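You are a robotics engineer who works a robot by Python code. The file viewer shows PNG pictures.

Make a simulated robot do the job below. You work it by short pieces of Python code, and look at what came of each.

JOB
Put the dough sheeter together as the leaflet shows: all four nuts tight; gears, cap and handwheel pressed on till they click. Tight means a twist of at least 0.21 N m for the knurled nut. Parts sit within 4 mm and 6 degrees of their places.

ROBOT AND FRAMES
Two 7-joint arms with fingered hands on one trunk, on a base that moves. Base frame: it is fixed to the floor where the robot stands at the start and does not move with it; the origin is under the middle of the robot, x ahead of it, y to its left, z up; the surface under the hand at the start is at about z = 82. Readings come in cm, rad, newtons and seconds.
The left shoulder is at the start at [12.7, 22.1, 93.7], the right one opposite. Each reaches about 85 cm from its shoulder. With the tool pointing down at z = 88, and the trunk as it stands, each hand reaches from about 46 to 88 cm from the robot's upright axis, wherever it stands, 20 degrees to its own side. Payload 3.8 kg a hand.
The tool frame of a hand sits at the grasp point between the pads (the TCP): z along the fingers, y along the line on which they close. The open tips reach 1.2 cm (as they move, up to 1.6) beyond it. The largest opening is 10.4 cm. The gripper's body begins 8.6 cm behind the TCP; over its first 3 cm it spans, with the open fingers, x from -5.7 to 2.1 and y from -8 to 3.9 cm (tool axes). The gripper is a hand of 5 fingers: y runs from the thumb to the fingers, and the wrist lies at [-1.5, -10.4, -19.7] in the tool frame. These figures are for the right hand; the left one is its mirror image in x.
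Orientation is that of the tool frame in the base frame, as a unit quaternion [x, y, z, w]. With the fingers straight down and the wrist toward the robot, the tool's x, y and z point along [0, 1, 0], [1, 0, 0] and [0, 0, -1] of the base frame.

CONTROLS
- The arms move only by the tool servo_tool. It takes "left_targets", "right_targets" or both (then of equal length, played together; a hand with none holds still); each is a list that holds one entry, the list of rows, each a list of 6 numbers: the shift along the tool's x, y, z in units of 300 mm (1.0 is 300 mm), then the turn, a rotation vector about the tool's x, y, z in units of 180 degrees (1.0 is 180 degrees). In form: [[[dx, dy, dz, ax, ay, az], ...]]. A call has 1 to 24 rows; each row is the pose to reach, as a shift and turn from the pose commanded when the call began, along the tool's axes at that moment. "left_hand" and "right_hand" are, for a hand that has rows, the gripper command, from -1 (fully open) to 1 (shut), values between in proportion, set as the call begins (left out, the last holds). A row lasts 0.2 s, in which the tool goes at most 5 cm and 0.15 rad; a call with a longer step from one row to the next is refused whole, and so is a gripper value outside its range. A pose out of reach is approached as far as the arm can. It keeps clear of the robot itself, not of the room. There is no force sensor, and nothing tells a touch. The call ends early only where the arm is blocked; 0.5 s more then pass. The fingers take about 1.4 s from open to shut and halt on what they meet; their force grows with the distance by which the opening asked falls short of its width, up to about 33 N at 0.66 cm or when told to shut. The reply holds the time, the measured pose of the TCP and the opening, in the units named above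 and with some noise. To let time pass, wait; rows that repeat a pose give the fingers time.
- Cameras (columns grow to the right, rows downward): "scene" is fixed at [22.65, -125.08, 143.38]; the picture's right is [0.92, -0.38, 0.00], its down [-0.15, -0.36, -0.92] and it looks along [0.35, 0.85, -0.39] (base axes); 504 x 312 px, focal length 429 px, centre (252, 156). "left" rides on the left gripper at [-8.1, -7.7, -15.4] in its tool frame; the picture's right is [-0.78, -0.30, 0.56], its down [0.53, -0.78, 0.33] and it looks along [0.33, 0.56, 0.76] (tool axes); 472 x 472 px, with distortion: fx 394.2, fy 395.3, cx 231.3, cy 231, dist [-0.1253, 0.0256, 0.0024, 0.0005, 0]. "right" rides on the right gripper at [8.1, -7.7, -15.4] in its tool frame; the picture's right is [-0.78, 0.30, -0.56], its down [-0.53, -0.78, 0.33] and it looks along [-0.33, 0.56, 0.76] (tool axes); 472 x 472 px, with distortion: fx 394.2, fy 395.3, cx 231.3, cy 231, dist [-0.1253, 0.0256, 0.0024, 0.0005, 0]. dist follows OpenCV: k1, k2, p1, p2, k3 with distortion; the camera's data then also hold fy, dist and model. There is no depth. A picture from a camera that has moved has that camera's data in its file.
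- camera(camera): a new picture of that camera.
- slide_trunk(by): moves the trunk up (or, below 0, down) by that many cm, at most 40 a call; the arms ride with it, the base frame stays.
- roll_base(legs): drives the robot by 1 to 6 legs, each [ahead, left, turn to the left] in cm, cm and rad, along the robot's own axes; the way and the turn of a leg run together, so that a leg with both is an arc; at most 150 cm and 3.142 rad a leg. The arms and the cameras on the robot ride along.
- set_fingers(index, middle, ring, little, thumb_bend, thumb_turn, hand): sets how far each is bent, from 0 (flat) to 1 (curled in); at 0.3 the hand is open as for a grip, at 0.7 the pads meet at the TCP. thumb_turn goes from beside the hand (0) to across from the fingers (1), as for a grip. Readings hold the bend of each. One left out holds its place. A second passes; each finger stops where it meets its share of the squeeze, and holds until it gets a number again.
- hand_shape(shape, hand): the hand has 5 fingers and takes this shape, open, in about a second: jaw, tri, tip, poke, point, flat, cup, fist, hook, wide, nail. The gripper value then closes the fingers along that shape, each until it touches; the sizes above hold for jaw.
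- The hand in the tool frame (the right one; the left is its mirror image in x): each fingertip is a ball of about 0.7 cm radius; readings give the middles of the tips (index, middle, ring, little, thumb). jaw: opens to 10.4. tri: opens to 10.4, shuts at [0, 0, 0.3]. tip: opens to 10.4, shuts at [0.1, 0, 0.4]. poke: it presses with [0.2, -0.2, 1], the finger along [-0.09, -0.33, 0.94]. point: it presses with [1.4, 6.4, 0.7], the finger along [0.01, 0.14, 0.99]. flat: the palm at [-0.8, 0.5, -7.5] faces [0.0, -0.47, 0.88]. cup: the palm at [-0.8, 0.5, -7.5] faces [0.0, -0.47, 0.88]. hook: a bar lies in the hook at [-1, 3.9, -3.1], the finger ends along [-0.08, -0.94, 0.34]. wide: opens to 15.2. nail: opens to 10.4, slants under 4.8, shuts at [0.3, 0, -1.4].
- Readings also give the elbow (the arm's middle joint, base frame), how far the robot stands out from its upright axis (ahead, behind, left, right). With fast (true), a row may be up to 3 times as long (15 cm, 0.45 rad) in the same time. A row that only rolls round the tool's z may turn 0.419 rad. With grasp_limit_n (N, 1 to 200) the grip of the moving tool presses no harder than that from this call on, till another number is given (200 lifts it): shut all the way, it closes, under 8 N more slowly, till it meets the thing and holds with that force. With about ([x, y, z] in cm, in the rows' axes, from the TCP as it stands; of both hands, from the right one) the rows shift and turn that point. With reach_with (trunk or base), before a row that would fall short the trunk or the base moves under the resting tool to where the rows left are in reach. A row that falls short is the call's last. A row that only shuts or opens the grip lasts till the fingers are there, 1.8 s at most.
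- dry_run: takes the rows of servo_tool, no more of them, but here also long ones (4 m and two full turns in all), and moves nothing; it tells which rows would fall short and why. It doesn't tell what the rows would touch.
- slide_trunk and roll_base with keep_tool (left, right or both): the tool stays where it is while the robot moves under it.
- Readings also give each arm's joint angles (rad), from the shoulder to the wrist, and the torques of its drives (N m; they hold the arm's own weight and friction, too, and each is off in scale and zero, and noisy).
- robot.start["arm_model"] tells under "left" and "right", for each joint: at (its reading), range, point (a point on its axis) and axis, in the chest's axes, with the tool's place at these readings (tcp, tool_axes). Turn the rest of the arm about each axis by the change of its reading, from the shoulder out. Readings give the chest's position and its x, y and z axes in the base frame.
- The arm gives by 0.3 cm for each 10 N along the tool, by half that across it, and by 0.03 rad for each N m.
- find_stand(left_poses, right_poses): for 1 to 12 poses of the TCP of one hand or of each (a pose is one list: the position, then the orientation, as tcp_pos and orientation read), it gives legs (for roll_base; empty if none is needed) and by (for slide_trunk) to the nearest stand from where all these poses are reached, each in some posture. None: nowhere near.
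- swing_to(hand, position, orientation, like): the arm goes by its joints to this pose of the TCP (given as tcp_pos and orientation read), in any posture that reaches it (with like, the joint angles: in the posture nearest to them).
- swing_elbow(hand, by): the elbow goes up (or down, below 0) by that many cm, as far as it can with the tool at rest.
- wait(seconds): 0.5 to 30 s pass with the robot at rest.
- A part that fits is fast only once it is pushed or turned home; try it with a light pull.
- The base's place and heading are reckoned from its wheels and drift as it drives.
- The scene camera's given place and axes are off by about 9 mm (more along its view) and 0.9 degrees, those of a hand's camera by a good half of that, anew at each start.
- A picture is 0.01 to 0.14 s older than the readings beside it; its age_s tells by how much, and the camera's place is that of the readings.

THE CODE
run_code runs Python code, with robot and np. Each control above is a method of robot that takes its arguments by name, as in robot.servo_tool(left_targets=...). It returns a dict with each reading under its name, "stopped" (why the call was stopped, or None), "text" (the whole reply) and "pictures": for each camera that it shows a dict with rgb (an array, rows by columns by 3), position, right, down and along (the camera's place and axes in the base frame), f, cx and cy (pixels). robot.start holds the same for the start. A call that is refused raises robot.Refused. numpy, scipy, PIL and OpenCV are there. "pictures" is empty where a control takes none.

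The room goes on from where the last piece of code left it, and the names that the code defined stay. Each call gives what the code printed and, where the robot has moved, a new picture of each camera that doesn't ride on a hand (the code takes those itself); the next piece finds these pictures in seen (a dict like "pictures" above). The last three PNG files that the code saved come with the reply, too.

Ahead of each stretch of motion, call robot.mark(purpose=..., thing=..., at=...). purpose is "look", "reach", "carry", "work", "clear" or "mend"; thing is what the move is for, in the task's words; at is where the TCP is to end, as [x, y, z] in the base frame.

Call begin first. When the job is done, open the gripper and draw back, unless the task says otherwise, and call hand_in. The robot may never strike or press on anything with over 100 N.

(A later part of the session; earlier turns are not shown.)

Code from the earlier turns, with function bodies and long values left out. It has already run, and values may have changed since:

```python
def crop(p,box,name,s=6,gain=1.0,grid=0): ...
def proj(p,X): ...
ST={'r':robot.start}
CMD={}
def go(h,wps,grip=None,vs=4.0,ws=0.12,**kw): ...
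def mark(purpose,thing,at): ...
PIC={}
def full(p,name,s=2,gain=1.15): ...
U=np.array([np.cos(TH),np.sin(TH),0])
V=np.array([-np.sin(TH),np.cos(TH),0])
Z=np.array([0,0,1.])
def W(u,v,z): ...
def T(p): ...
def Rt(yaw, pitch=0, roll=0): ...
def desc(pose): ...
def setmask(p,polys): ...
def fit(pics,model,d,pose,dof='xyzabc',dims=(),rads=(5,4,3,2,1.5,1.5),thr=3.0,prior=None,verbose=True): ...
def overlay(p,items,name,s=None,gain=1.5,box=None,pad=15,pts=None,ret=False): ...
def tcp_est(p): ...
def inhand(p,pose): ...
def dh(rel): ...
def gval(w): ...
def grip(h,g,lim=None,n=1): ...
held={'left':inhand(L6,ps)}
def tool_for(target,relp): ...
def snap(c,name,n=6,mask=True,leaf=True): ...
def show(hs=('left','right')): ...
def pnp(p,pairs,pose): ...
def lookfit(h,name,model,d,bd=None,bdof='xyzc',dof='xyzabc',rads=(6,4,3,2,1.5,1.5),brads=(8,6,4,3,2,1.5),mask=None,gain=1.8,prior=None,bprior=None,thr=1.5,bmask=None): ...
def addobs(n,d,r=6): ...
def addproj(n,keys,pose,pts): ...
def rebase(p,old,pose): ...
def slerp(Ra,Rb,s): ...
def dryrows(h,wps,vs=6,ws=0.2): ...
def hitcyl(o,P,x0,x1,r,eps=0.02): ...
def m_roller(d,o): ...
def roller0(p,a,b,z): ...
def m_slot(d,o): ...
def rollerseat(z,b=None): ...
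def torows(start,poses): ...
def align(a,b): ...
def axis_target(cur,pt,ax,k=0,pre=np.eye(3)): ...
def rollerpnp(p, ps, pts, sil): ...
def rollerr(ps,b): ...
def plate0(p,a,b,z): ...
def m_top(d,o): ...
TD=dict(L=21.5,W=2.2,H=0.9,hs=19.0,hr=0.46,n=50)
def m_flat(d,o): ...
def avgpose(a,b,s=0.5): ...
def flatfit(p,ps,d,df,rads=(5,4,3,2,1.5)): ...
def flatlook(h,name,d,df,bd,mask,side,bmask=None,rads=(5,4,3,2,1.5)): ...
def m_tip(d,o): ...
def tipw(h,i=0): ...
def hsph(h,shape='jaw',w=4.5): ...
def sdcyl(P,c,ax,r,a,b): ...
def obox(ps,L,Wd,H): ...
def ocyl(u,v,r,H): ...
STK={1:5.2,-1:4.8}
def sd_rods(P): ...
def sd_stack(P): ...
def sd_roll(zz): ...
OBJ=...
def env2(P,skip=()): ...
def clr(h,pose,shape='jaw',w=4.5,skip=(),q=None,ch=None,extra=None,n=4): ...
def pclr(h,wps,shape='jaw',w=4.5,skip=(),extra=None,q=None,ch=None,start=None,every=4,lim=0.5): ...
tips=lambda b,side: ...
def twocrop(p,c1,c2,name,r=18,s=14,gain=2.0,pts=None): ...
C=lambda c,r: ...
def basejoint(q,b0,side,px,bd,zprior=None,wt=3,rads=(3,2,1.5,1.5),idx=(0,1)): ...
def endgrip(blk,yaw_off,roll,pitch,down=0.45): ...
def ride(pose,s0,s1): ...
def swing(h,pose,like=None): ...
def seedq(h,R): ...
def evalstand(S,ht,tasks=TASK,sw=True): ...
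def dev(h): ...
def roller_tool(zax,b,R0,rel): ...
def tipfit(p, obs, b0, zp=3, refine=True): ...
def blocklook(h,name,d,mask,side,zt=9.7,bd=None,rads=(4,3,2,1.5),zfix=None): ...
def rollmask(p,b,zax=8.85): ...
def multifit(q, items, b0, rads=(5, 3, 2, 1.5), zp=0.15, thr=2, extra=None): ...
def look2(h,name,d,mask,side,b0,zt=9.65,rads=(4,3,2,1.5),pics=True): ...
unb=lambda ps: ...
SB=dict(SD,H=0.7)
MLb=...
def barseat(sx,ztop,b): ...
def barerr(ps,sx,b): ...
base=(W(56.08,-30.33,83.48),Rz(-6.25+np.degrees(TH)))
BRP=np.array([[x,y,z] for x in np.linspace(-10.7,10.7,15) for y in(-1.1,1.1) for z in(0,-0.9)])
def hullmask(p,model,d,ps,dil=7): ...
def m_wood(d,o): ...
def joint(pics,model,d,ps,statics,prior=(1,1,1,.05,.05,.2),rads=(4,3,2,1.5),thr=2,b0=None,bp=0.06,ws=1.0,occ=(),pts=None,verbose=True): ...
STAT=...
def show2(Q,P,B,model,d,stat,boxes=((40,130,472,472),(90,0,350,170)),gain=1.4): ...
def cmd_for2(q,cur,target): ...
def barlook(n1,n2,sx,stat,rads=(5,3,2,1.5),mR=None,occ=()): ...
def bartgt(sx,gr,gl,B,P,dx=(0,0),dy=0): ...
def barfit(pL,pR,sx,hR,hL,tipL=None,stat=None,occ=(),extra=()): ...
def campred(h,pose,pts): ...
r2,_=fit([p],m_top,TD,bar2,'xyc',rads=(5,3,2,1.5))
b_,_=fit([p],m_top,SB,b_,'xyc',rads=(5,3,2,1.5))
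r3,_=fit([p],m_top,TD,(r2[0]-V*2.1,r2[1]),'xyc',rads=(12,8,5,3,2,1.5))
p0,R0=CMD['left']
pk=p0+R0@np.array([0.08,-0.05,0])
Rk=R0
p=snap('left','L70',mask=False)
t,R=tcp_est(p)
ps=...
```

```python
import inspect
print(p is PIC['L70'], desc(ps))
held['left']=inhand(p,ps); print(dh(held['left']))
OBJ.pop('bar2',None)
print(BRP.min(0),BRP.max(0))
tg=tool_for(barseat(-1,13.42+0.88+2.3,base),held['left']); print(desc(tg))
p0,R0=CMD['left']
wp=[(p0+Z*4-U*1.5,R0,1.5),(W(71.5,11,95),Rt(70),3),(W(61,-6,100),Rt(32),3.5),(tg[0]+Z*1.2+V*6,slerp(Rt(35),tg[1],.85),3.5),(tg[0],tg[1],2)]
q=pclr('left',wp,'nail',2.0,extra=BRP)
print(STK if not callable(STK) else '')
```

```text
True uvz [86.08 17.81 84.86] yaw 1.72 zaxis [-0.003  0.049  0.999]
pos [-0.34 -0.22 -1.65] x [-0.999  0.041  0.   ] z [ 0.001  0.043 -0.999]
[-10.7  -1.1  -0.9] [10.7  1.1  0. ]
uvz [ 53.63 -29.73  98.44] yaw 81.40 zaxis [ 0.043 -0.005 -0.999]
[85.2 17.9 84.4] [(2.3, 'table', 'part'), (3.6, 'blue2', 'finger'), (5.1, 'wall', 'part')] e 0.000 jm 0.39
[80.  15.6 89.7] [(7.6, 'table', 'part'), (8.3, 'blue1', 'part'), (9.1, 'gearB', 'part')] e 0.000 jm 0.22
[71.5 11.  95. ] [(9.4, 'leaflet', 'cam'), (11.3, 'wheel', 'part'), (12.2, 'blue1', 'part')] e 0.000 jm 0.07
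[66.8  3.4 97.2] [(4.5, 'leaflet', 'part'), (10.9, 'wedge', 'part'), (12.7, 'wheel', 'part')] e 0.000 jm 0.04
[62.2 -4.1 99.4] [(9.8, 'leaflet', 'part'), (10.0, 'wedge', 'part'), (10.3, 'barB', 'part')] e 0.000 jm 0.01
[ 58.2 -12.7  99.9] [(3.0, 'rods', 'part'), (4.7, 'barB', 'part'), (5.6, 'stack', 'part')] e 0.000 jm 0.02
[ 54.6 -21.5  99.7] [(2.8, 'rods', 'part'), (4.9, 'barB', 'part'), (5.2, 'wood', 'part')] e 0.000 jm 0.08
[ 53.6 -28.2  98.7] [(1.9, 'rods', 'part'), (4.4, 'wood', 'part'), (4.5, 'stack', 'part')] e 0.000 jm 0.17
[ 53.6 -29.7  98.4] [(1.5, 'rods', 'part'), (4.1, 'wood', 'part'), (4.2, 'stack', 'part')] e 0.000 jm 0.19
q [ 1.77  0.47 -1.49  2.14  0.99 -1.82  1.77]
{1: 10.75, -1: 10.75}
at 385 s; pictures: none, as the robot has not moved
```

```python
wp=[(p0+Z*4-U*1.5,R0,1.5),(W(71.5,11,95),Rt(68),3),(W(62,-6,100),Rt(28),3.5),(tg[0]+Z*1.2+V*6,slerp(Rt(32),tg[1],.85),3.5),(tg[0],tg[1],2)]
q=pclr('left',wp,'nail',2.0,extra=BRP,every=5)
mark('carry','tie bar',tg[0]-Z*4.5)
go('left',wp,ws=0.1); print(dev('left'))
pL=snap('left','L86',mask=False); pR=snap('right','R86',mask=False); full(pL,'a.png'); full(pR,'b.png')
```

```text
[85.2 17.9 84.4] [(2.3, 'table', 'part'), (3.6, 'blue2', 'finger'), (5.1, 'wall', 'part')] e 0.000 jm 0.39
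[77.8 14.4 91. ] [(8.9, 'blue1', 'part'), (8.9, 'table', 'part'), (9.2, 'leaflet', 'cam')] e 0.000 jm 0.19
[69.4  7.2 96.1] [(6.6, 'leaflet', 'part'), (11.5, 'wheel', 'part'), (13.5, 'blue1', 'part')] e 0.000 jm 0.08
[64.1 -2.2 98.9] [(7.8, 'leaflet', 'part'), (8.7, 'wedge', 'part'), (12.7, 'barB', 'part')] e 0.000 jm 0.06
[ 58.4 -13.6  99.8] [(3.0, 'rods', 'part'), (4.7, 'barB', 'part'), (5.6, 'stack', 'part')] e 0.000 jm 0.07
[ 53.6 -25.2  99.3] [(2.5, 'rods', 'part'), (5.0, 'wood', 'part'), (5.1, 'stack', 'part')] e 0.000 jm 0.13
[ 53.6 -29.7  98.4] [(1.5, 'rods', 'part'), (4.1, 'wood', 'part'), (4.2, 'stack', 'part')] e 0.000 jm 0.19
q [ 1.77  0.47 -1.49  2.14  0.99 -1.82  1.77]
left uvz [ 53.69 -29.54  98.63] d [0.06 0.2  0.19] drot [-0.   0.  -0.2] yaw -8.8 z [ 0.04 -0.01 -1.  ] w 1.49 q [ 1.87  0.48 -1.58  2.14  1.05 -1.74  1.81] elb [ 54.   4. 118.] t 391.1
[0.05903041 0.19729459 0.18618288]
L86 leaf pts 20
R86 leaf pts 12
at 391 s; pictures: scene, a.png, b.png
```

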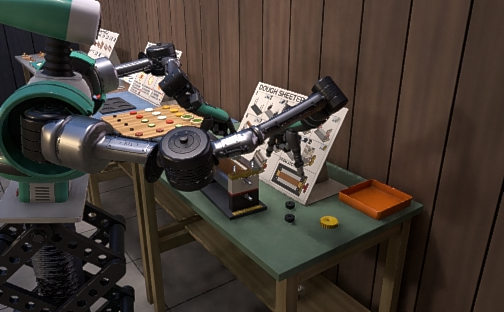

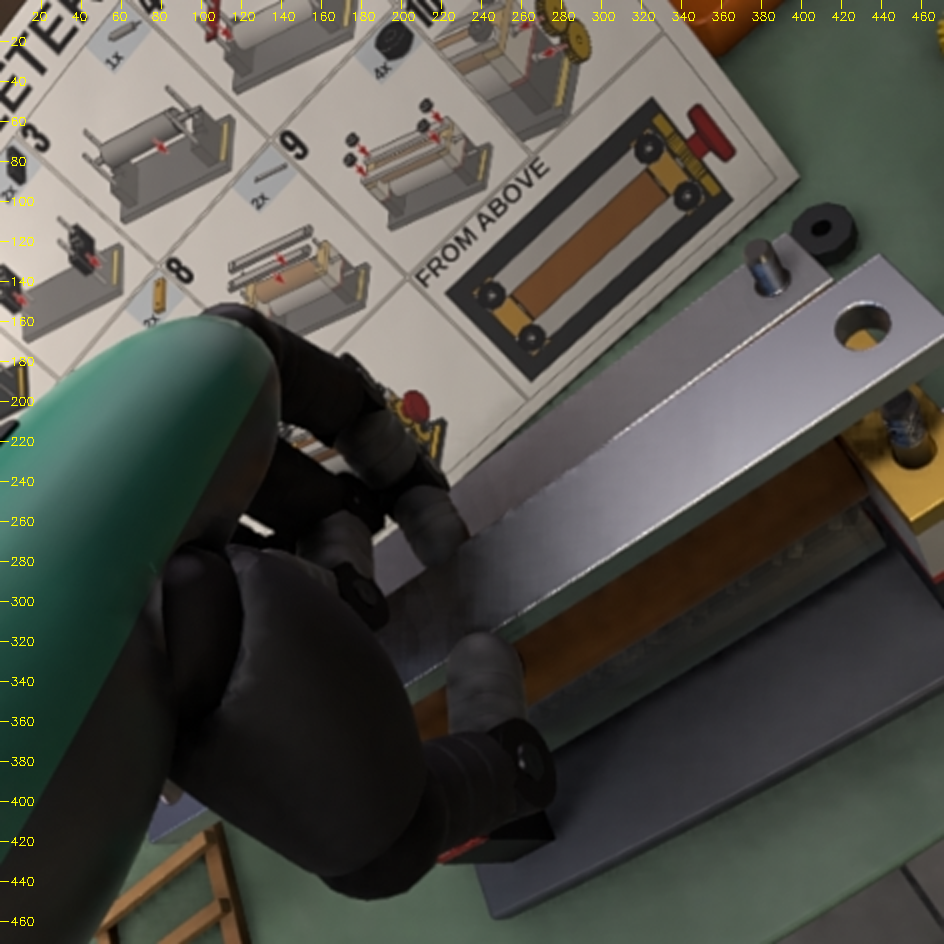

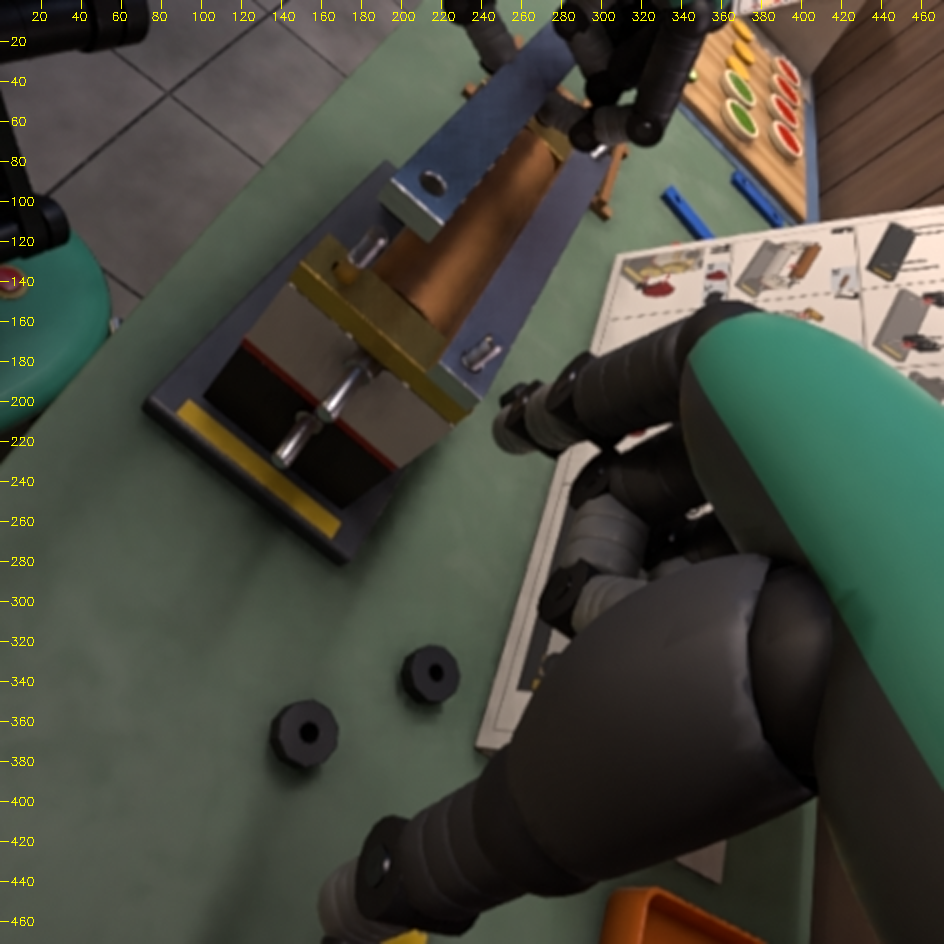

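```python
crop(pR,(165,70,265,195),'a.png',8,1.8,grid=5); crop(pL,(365,110,472,245),'b.png',8,1.5,grid=5)
print(proj(pR,np.array(tips(base,-1))),proj(pL,np.array(tips(base,-1))))
```

```text
[[249.34678598 170.26798838]
 [191.04808683 116.47528742]] [[377.04745117 122.93174777]
 [447.05504846 199.02760675]]
at 391 s; pictures: a.png, b.png
```

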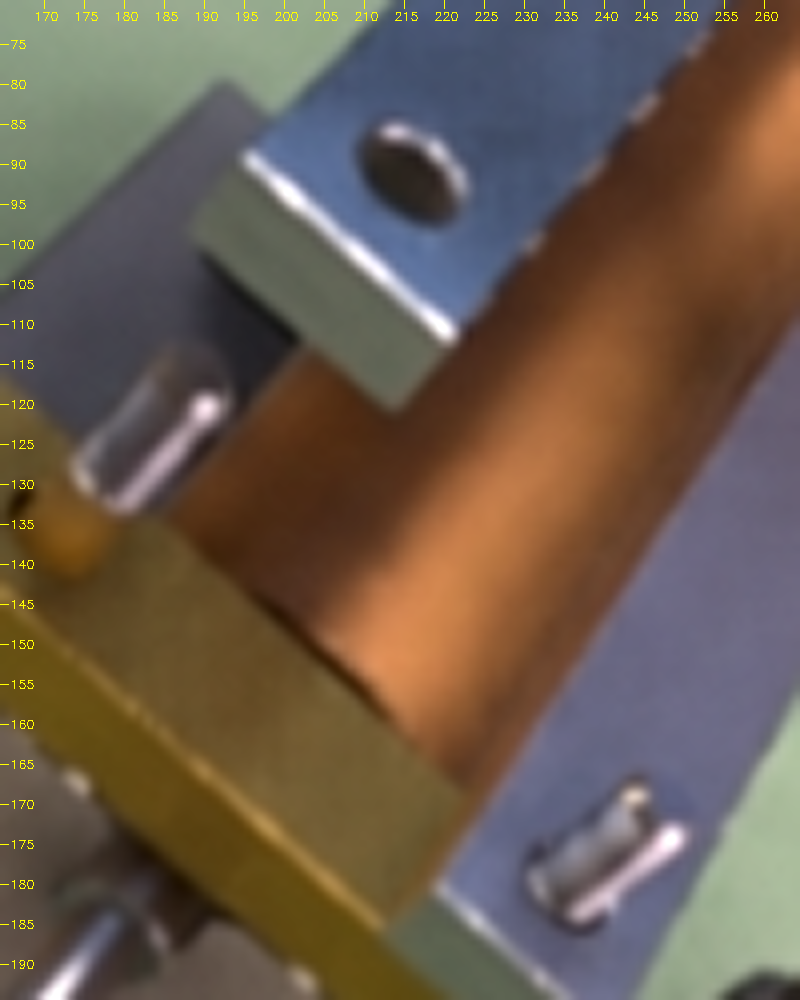

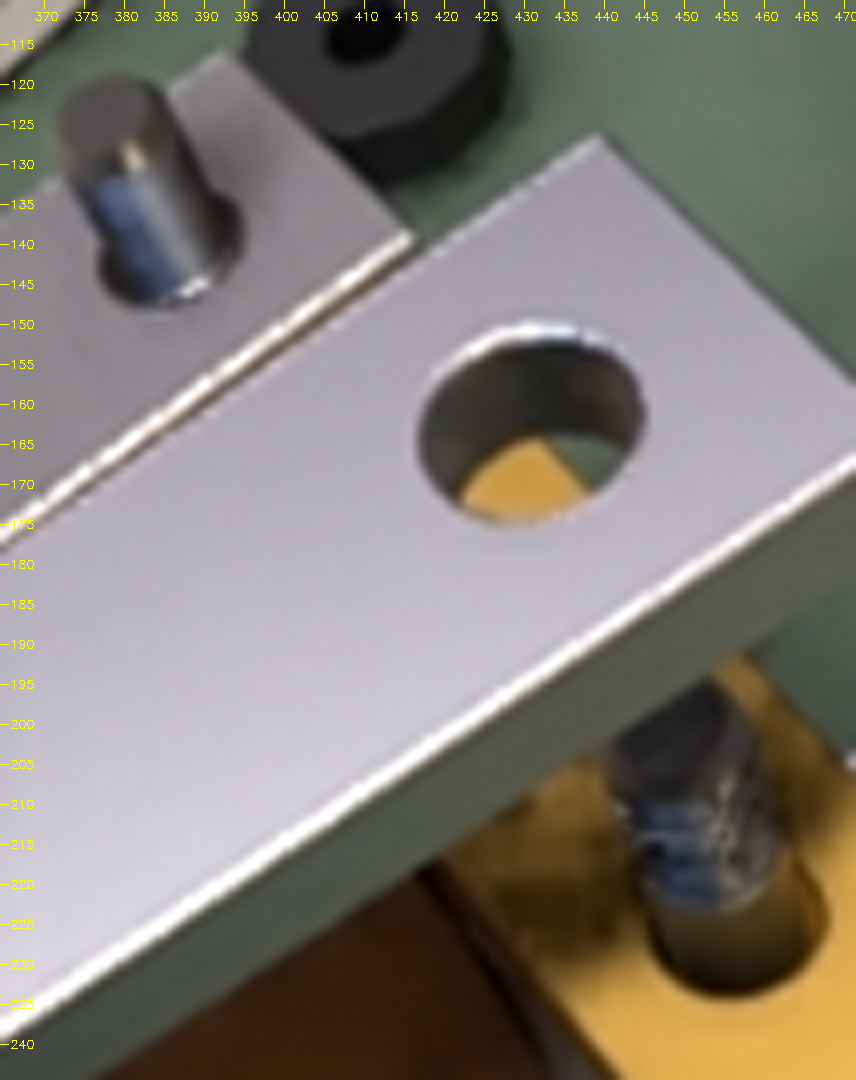

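```python
TIPR=[(1,'b',(-2.8,-9.5,13.42),(188.5,116.3),6),(1,'b',(2.8,-9.5,13.42),(247.3,170.0),6)]
MRo=[[(471,212),(441,183),(396,160),(366,148),(346,149),(311,164),(276,173),(250,186),(243,215),(262,230),(283,235),(270,300),(240,375),(186,405),(155,445),(158,472),(471,472)],[(228,0),(258,0),(262,25),(243,40)],[(274,0),(362,0),(335,75),(285,78),(266,55),(280,38)]]
RB=np.c_[[0,-1,0],[1,0,0],[0,0,1]].astype(float)
OCCB=[(m_flat,TD,(2.8,0,11.63),False,RB)]
setmask(pL,MLb); setmask(pR,MRo)
P,B,Q=barfit(pL,pR,-1,(216.0,91.2),(431,162.2),None,occ=OCCB,extra=[(0,'b',(2.8,-9.5,13.42),(377.7,123.7),6)])
```

```text
uvz [ 53.51 -30.28 100.59] yaw -96.19 zaxis [-0.001 -0.015  1.   ] | base [ 55.97 -30.6   83.84] -5.58 cam [[0.53, -0.5, 0.37], [-0.05, 0.22, 0.3]] n [(0, 235), (0, 74), (0, 37), (0, 28), (1, 134), (1, 76), (1, 33), (1, 14)] med 0.19
[[0.22  0.099 2.298]
 [0.425 0.096 2.586]] pos [-0.38 -0.23 -1.67] x [-0.999  0.031  0.008] z [-0.007  0.028 -1.   ]
[[1.6, -0.7], [1.9, 0.1], [2.9, -2.8], [-0.5, 0.9], [0.1, 0.0]]
at 391 s; pictures: a.png, b.png
```

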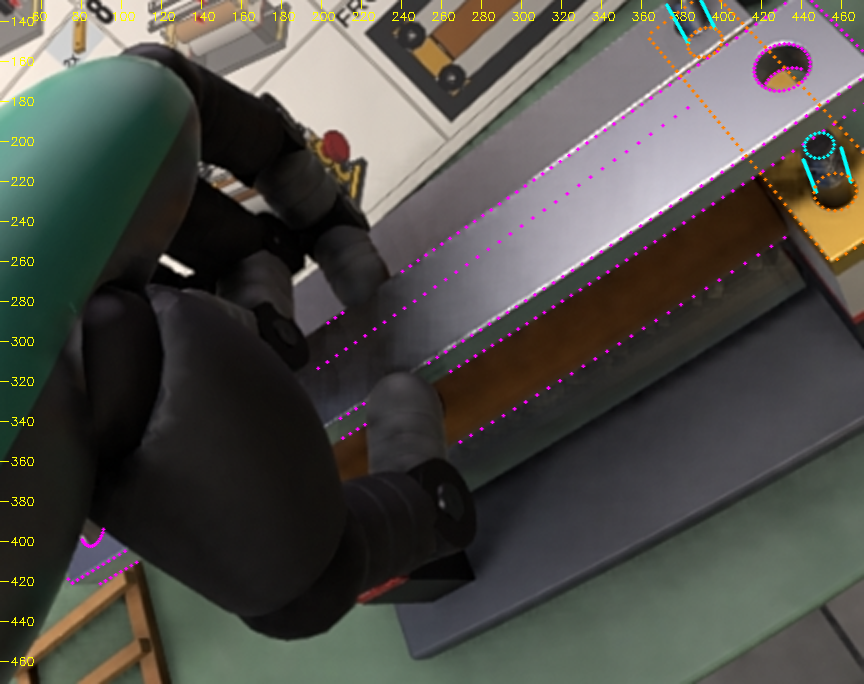

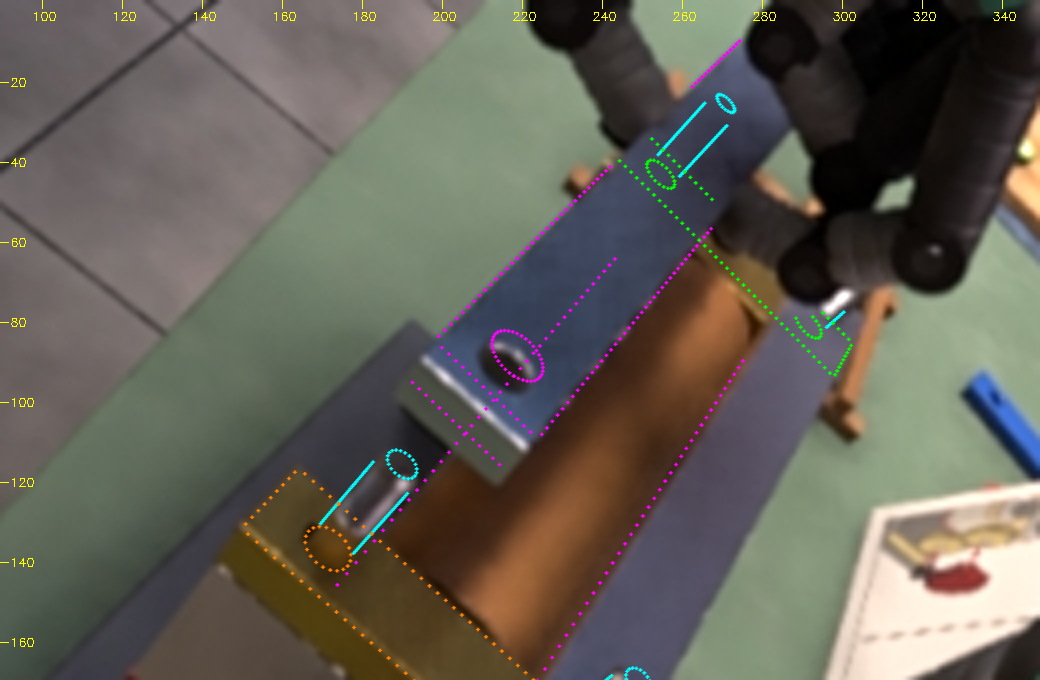

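```python
src=inspect.getsource(joint).replace("for i,q in enumerate(Q):\n            hm=","for i,q in enumerate(Q if rad<50 else []):\n            hm=").replace("max_nfev=8","max_nfev=(8 if rad<50 else 30)")
exec(src)
def barfit(pL,pR,sx,hR,hL,tipL=None,stat=None,occ=(),extra=(),rads=(99,2.5,2,1.5),bp=0.06):
    pts=TIPR+[(1,'p',(9.5,0,0),hR,6),(0,'p',(9.5,0,0),hL,6)]+([(0,'b',(sx*2.8,-9.5,13.42),tipL,6)] if tipL else [])+list(extra)
    t,R=tcp_est(pL); P0=(t+R@held['left'][0],R@held['left'][1])
    P,B,Q=joint([pL,pR],m_flat,TD,P0,stat or STAT,rads=rads,ws=0.6,pts=pts,occ=occ,bp=bp); held['left']=inhand(Q[0],P); print(barerr(P,sx,B),dh(held['left']))
    print([ (proj(Q[i],(P if fr=='p' else B)[0]+(P if fr=='p' else B)[1]@np.array(X,float))-uv).round(1).tolist() for i,fr,X,uv,w in pts])
    show2(Q,P,B,m_flat,TD,stat or STAT,boxes=((40,100,472,472),(120,0,330,200))); return P,B,Q
EX=[(0,'b',(2.8,-9.5,13.42),(377.7,123.7),6),(0,'b',(-2.8,-9.5,13.42),(448,200.5),3),(1,'p',(10.685,-1.07,0),(195.0,88.5),3),(1,'p',(10.685,1.07,0),(222,112),3),(1,'p',(10.685,-1.07,-.88),(188,98.5),3),(1,'p',(10.685,1.07,-.88),(214,121),3),(0,'p',(10.685,1.07,0),(439.2,126.3),3),(0,'b',(-2.8,-9.5,10.75),(456.5,224.5),3)]
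P,B,Q=barfit(pL,pR,-1,(216.0,91.2),(431,162.2),None,occ=OCCB,extra=EX)
```

```text
uvz [ 53.37 -29.96 100.28] yaw -95.91 zaxis [-0.028 -0.039  0.999] | base [ 55.96 -30.3   83.64] -6.30 cam [[0.06, -0.07, -0.21], [-0.29, 0.38, 0.12]] n [(0, 223), (0, 79), (0, 39), (0, 28), (1, 149), (1, 78), (1, 34), (1, 11)] med 0.19
[[0.267 0.091 1.948]
 [0.135 0.074 2.738]] pos [-0.41 -0.31 -1.83] x [-0.998  0.047  0.04 ] z [-0.039  0.024 -0.999]
[[1.2, -0.8], [1.2, 0.1], [-0.5, 1.1], [-0.5, 1.1], [-0.9, -1.0], [0.0, -0.0], [-0.6, 1.0], [-1.4, 1.0], [-0.3, -0.4], [-0.7, -0.1], [0.6, -0.0], [0.1, 0.5]]
at 391 s; pictures: a.png, b.png
```

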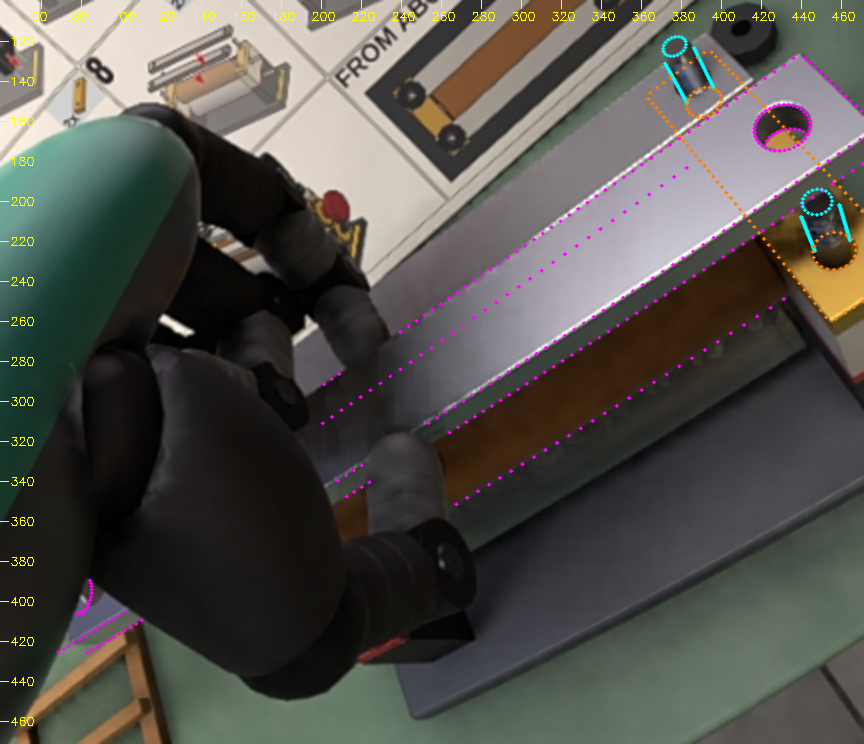

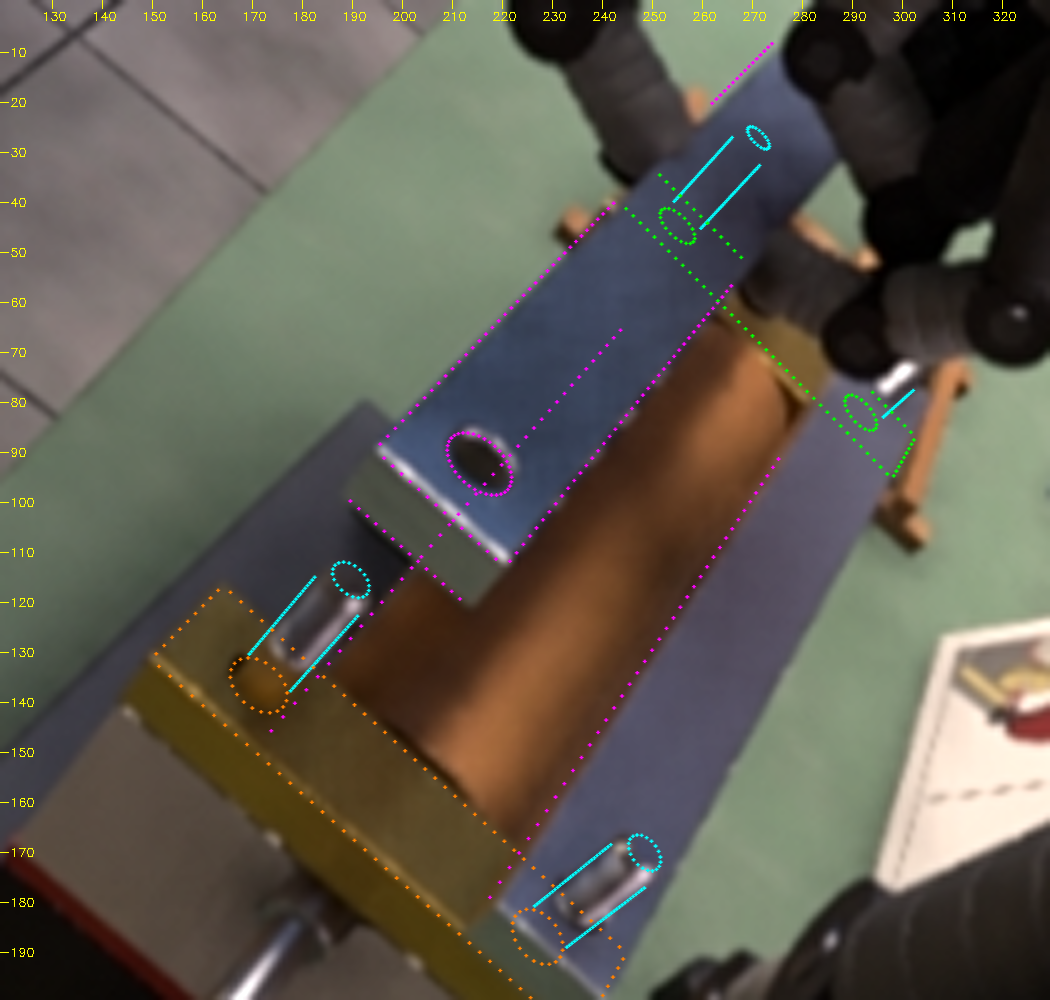

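```python
crop(pL,(55,370,125,440),'a.png',13,2.5,grid=5)
overlay(Q[0],[(m_flat,TD,P)],'b.png',gain=2.5,box=(55,370,125,440),s=13)
print(proj(Q[0],np.array(tips(B,1))), proj(Q[0],np.array([P[0]+P[1]@np.array(x) for x in [(-10.685,-1.07,0),(-10.685,-1.07,-.88),(-9.5,0,0)]])))
```

```text
[[119.4094657  317.44544844]
 [134.13807092 402.96078748]] [[ 67.00650797 426.75814141]
 [ 81.25771361 427.07246373]
 [ 79.22668888 396.5974226 ]]
at 391 s; pictures: a.png, b.png
```

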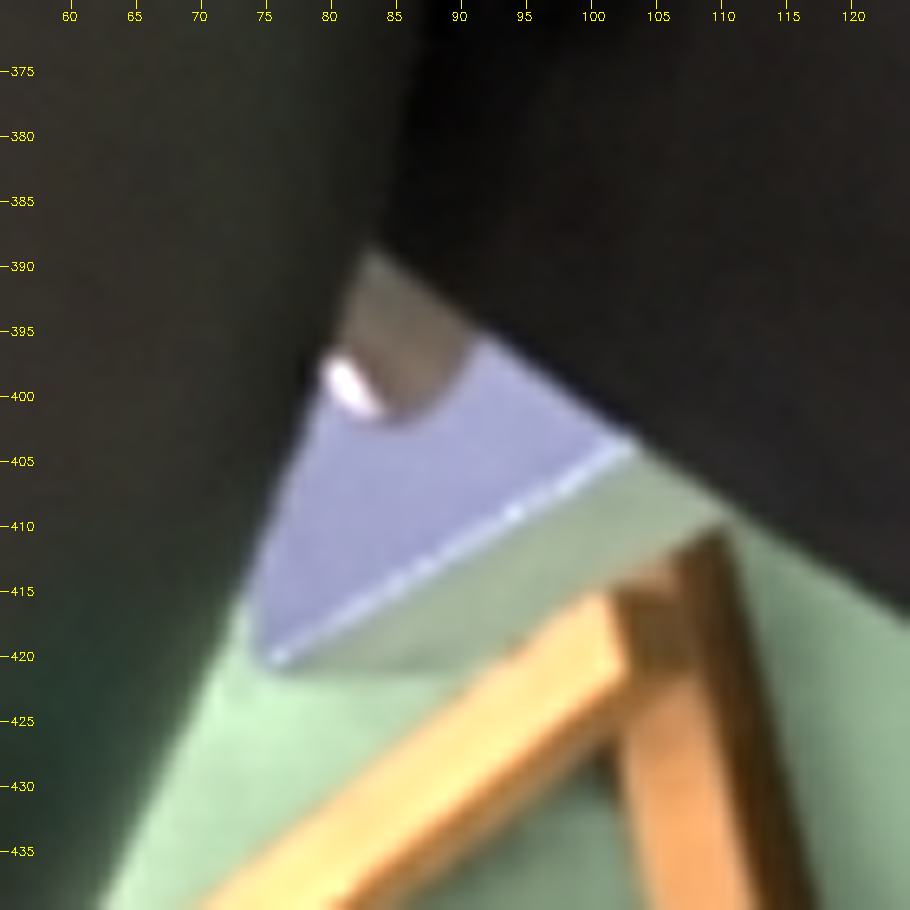

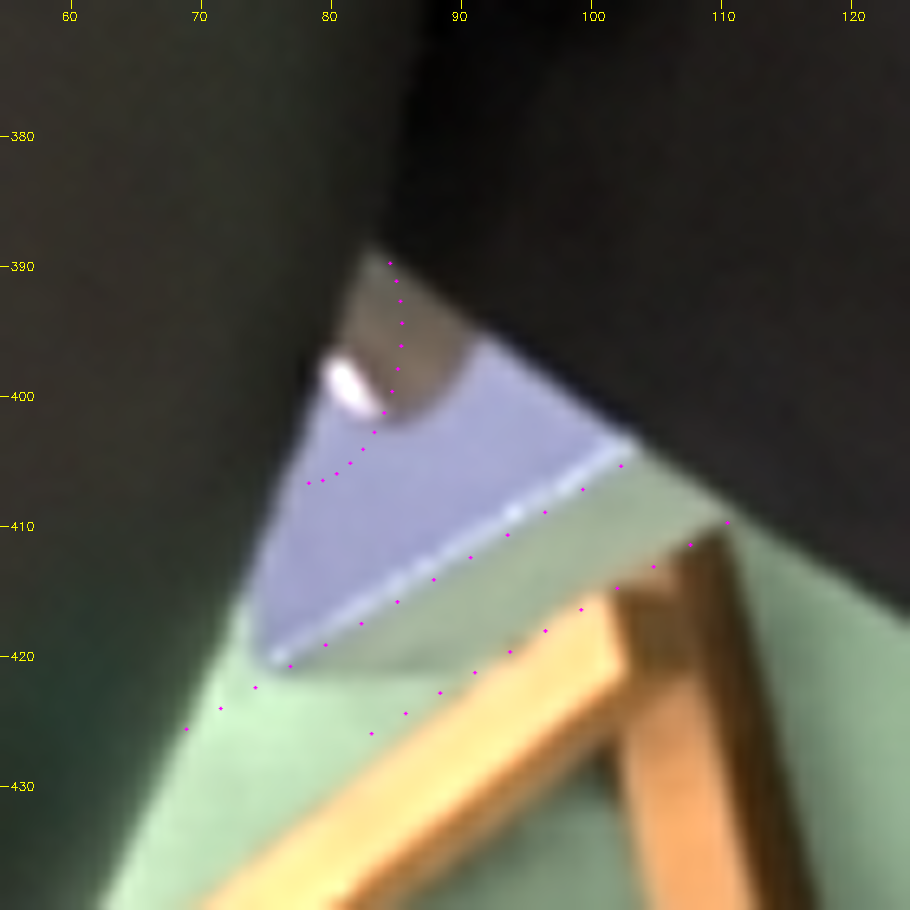

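```python
EL=[(0,'p',(-10.685,-1.07,0),(74.3,421.4),6),(0,'p',(-9.5,0,0),(85.7,392),4)]
P,B,Q=barfit(pL,pR,-1,(216.0,91.2),(431,162.2),None,occ=OCCB,extra=EX+EL)
P2,B2,Q2=barfit(pL,pR,-1,(216.0,91.2),(431,162.2),None,occ=OCCB,extra=EX+EL,rads=(99,))
P,B,Q=barfit(pL,pR,-1,(216.0,91.2),(431,162.2),None,occ=OCCB,extra=EX+EL)
```

```text
uvz [ 53.39 -30.04 100.15] yaw -96.64 zaxis [-0.022 -0.012  1.   ] | base [ 55.86 -30.36  83.82] -6.28 cam [[0.04, -0.22, -0.17], [-0.4, 0.44, 0.11]] n [(0, 238), (0, 78), (0, 38), (0, 27), (1, 162), (1, 77), (1, 35), (1, 11)] med 0.15
[[0.267 0.059 1.902]
 [0.388 0.056 2.177]] pos [-0.39 -0.22 -1.65] x [-0.999  0.032  0.01 ] z [-0.01   0.025 -1.   ]
[[1.2, -1.0], [2.0, -0.0], [-0.8, 1.0], [-0.5, 1.0], [-1.3, -1.9], [-0.0, -0.2], [-0.8, 0.4], [-1.5, 0.8], [-0.7, -0.7], [-1.0, -0.0], [1.3, -0.8], [0.1, 0.5], [-0.3, 0.7], [0.0, 0.8]]
uvz [ 53.59 -30.29 100.34] yaw -95.63 zaxis [-0.046 -0.033  0.998] | base [ 56.1  -30.57  83.55] -5.65 cam [[0.38, -0.34, 0.28], [0.26, 0.06, 0.16]] n [] med 0.29
[[0.31  0.077 2.133]
 [0.301 0.063 2.852]] pos [-0.49 -0.11 -1.5 ] x [-0.998  0.044  0.034] z [-0.035 -0.011 -0.999]
[[0.1, -0.1], [0.1, 0.1], [-0.1, 0.4], [-0.3, 0.1], [0.2, 0.2], [0.3, 0.2], [-0.2, 0.3], [-0.7, -0.1], [0.3, -0.8], [0.2, -0.9], [0.7, -0.8], [-0.4, -0.5], [0.0, 0.1], [-0.0, -0.1]]
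uvz [ 53.42 -30.22 100.21] yaw -96.32 zaxis [-0.018 -0.015  1.   ] | base [ 55.9  -30.51  83.81] -5.97 cam [[0.2, -0.48, -0.12], [-0.18, 0.25, 0.22]] n [(0, 236), (0, 78), (0, 37), (0, 27), (1, 163), (1, 78), (1, 35), (1, 11)] med 0.16
[[0.26  0.05  1.938]
 [0.377 0.047 2.255]] pos [-0.38 -0.23 -1.66] x [-0.999  0.031  0.009] z [-0.008  0.026 -1.   ]
[[1.1, -0.8], [1.6, -0.0], [-0.8, 1.1], [-0.5, 1.0], [-1.2, -2.0], [-0.1, -0.0], [-0.7, 0.4], [-1.6, 0.8], [-0.7, -0.8], [-1.1, -0.1], [1.3, -0.9], [0.2, 0.4], [-0.2, 0.6], [0.1, 0.7]]
at 391 s; pictures: a.png, b.png
```

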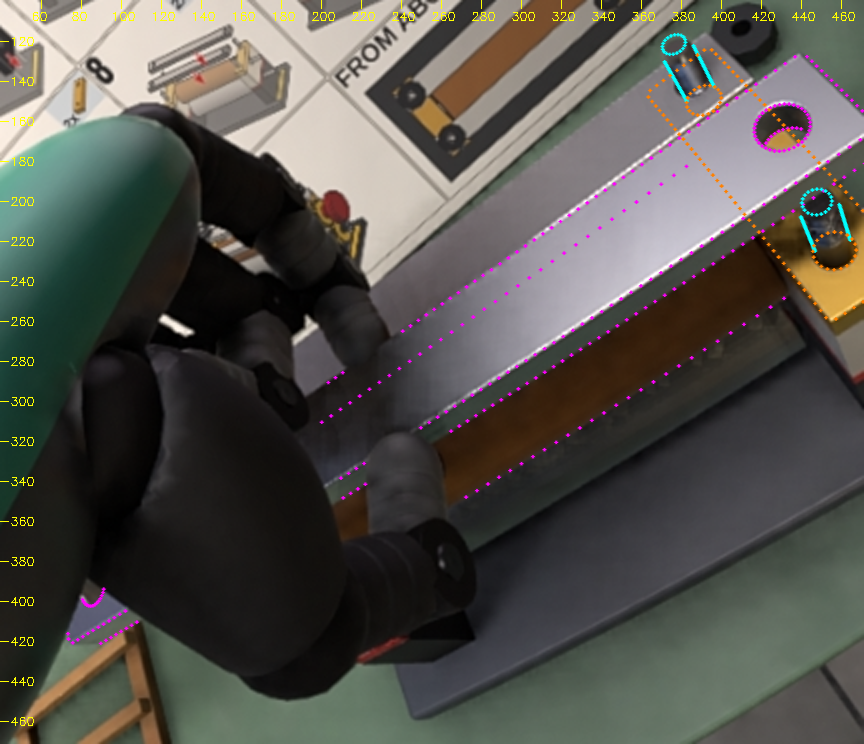

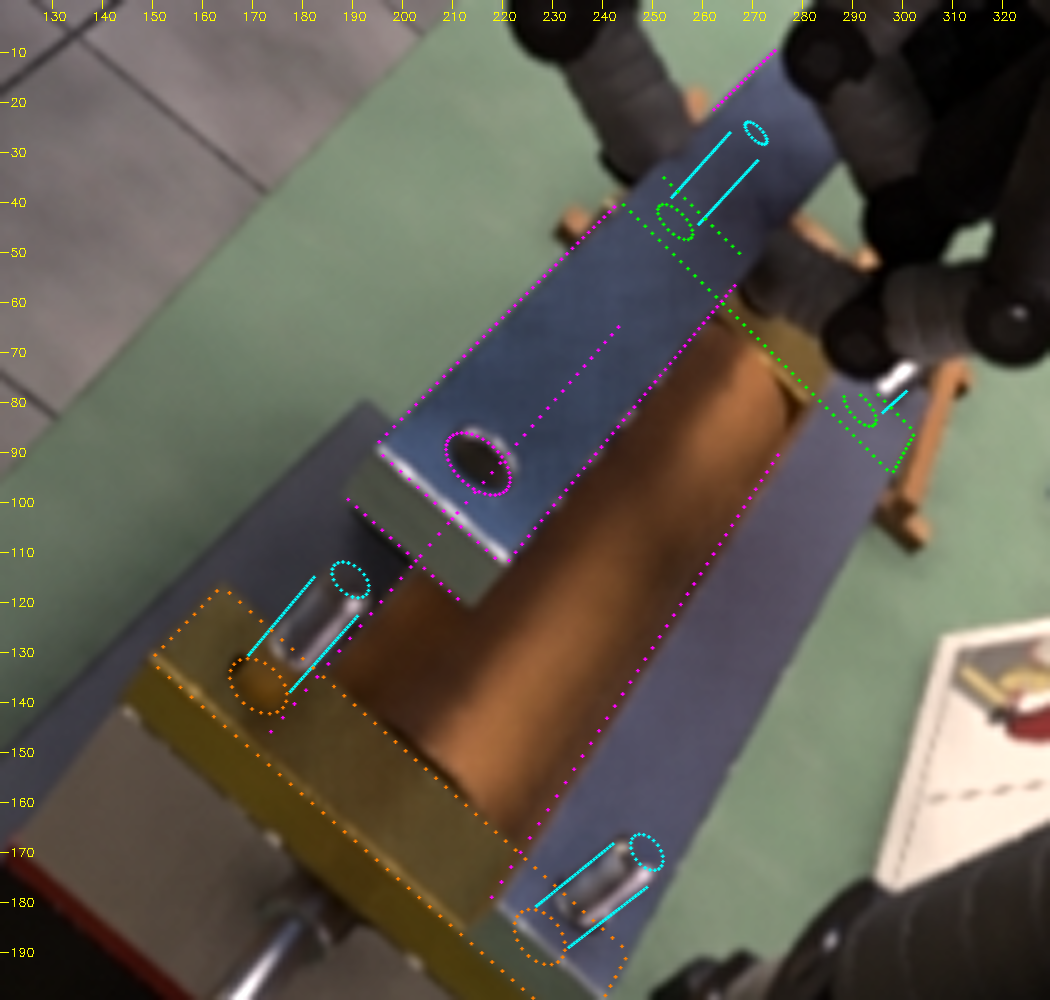

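```python
tgt=bartgt(-1,0.35,0.8,B,P); c=cmd_for2(Q[0],P,tgt); print(desc(c),desc(CMD['left']))
go('left',[(c[0],c[1],0.6)],ws=0.03); print(dev('left'))
pL=snap('left','L87',mask=False); pR=snap('right','R87',mask=False); setmask(pL,MLb); setmask(pR,MRo)
crop(pR,(160,80,260,190),'a.png',8,1.8,grid=5); crop(pL,(365,100,472,235),'b.png',8,1.5,grid=5); crop(pL,(55,370,155,440),'c.png',9,2.5,grid=5)
```

```text
uvz [ 53.31 -29.74  96.92] yaw 81.75 zaxis [ 0.044  0.002 -0.999] uvz [ 53.63 -29.73  98.44] yaw 81.40 zaxis [ 0.043 -0.005 -0.999]
left uvz [ 53.33 -29.53  97.29] d [0.02 0.22 0.37] drot [ 0.1 -0.3  0. ] yaw -8.2 z [ 0.05  0.   -1.  ] w 1.49 q [ 1.85  0.47 -1.61  2.15  1.02 -1.75  1.85] elb [ 54.   4. 117.] t 391.9
[0.01586939 0.21726748 0.36502656]
L87 leaf pts 22
R87 leaf pts 12
at 392 s; pictures: scene, a.png, b.png, c.png
```

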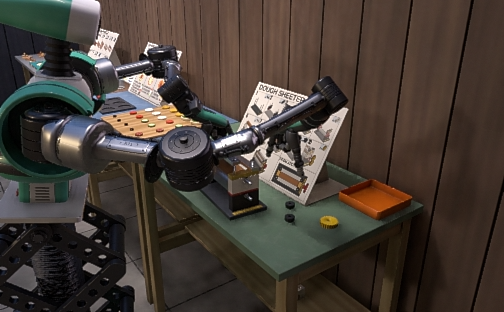

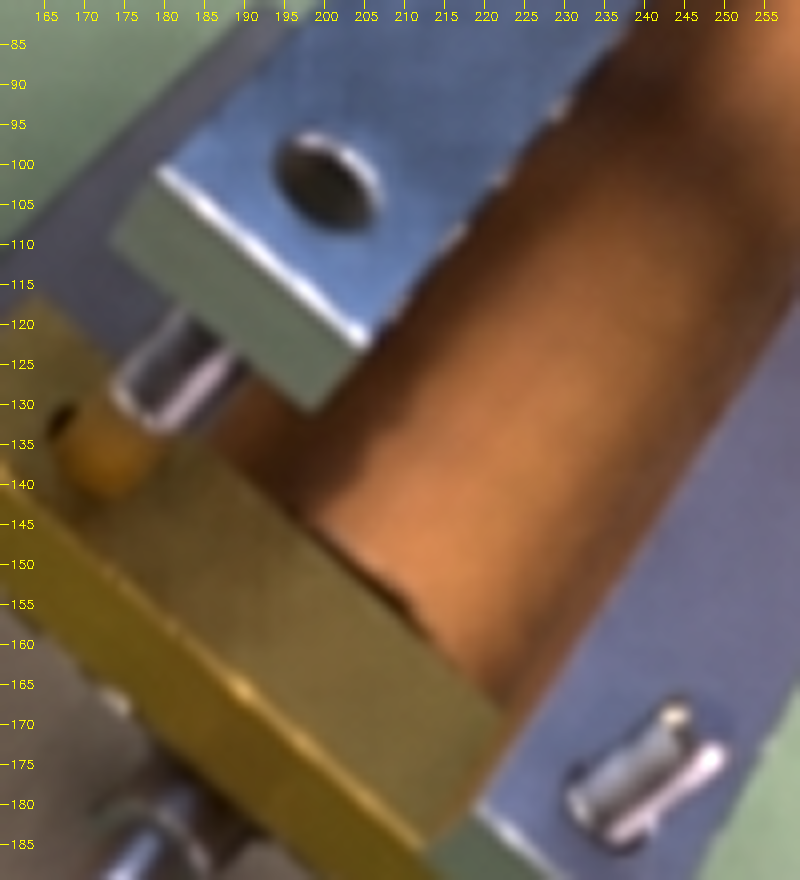

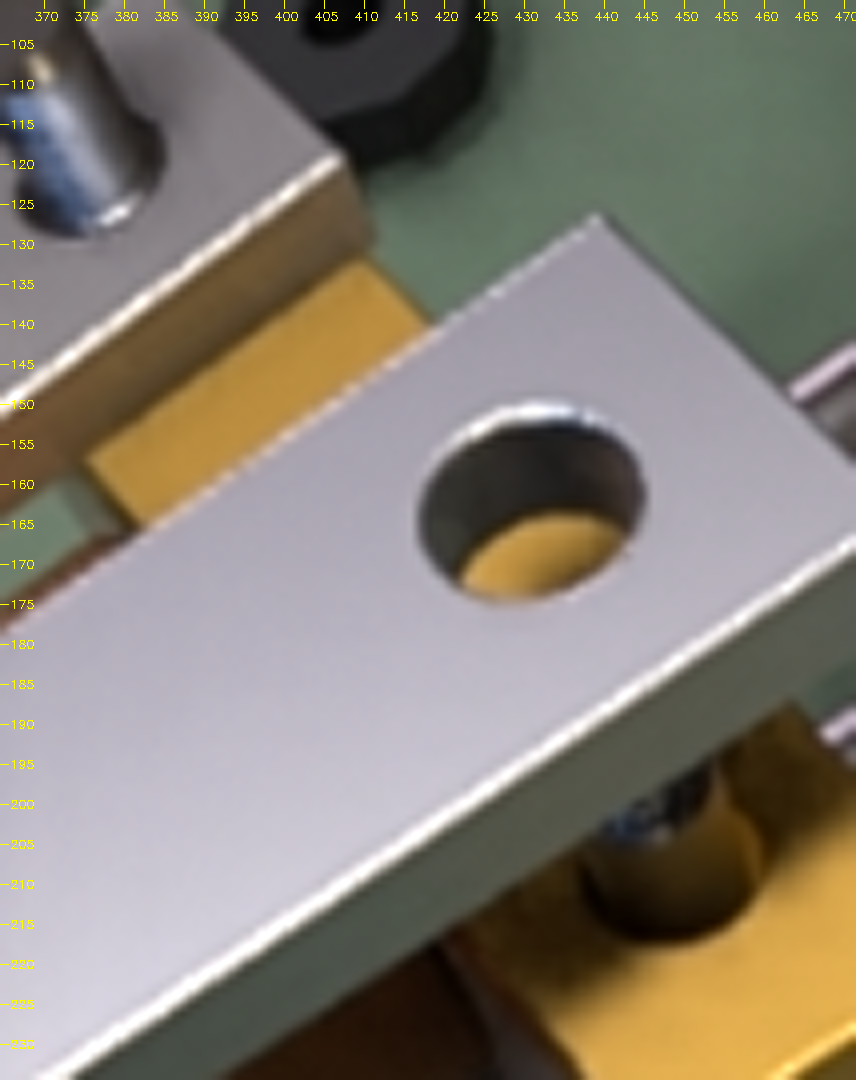

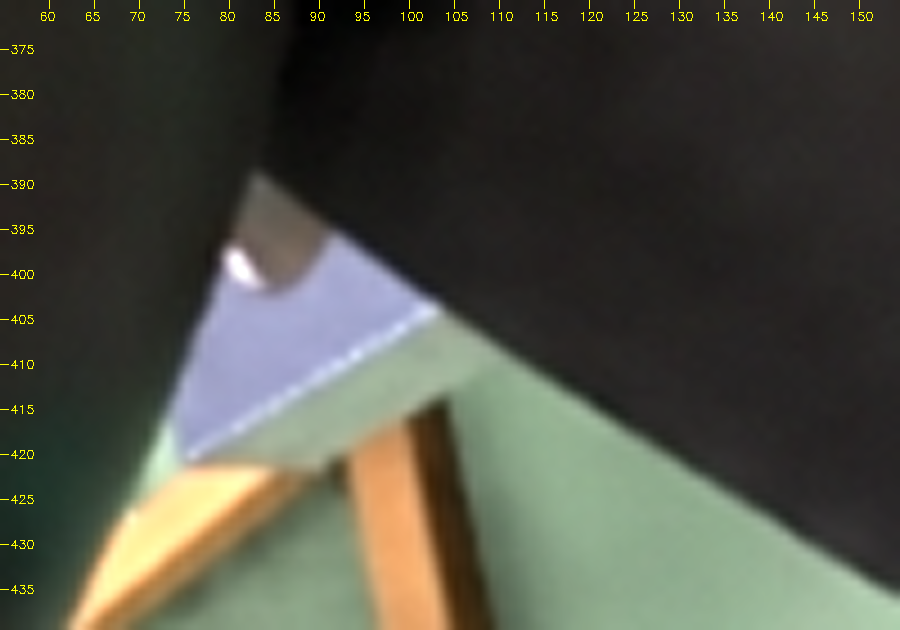

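```python
def EXR(c1,c2,c3,c4): return [(1,'p',(10.685,-1.07,0),c1,3),(1,'p',(10.685,1.07,0),c2,3),(1,'p',(10.685,-1.07,-.88),c3,3),(1,'p',(10.685,1.07,-.88),c4,3)]
EL2=EL+[(0,'p',(10.685,1.07,0),(439.2,126.3),3),(0,'p',(-10.685,-1.07,-.88),(90.3,421.8),3)]
P,B,Q=barfit(pL,pR,-1,(200.3,102.2),(431,162.2),None,occ=OCCB,extra=EL2+EXR((179,100.5),(206,122.7),(173,109.5),(198.7,131.2))+[(0,'b',(-2.8,-9.5,10.75),(448.5,206.8),3)])
```

```text
uvz [ 53.   -30.12  98.82] yaw -96.03 zaxis [-0.027 -0.014  1.   ] | base [ 55.83 -30.44  83.94] -6.23 cam [[0.19, -0.32, 0.04], [-0.42, 0.46, 0.06]] n [(0, 235), (0, 20), (0, 27), (0, 27), (1, 204), (1, 36), (1, 33), (1, 6)] med 0.20
[[ 0.001  0.027  0.411]
 [-0.064  0.024  0.736]] pos [-0.37 -0.24 -1.69] x [-1.     0.029  0.005] z [-0.004  0.023 -1.   ]
[[1.5, -1.1], [2.9, -0.0], [-0.5, 1.1], [-0.5, 0.8], [-0.2, 0.5], [0.0, 0.7], [1.4, -1.3], [-2.1, 0.3], [-0.1, 0.4], [-1.1, 0.8], [-0.3, -0.1], [-0.6, 0.1], [-0.0, 1.0]]
at 392 s; pictures: a.png, b.png
```

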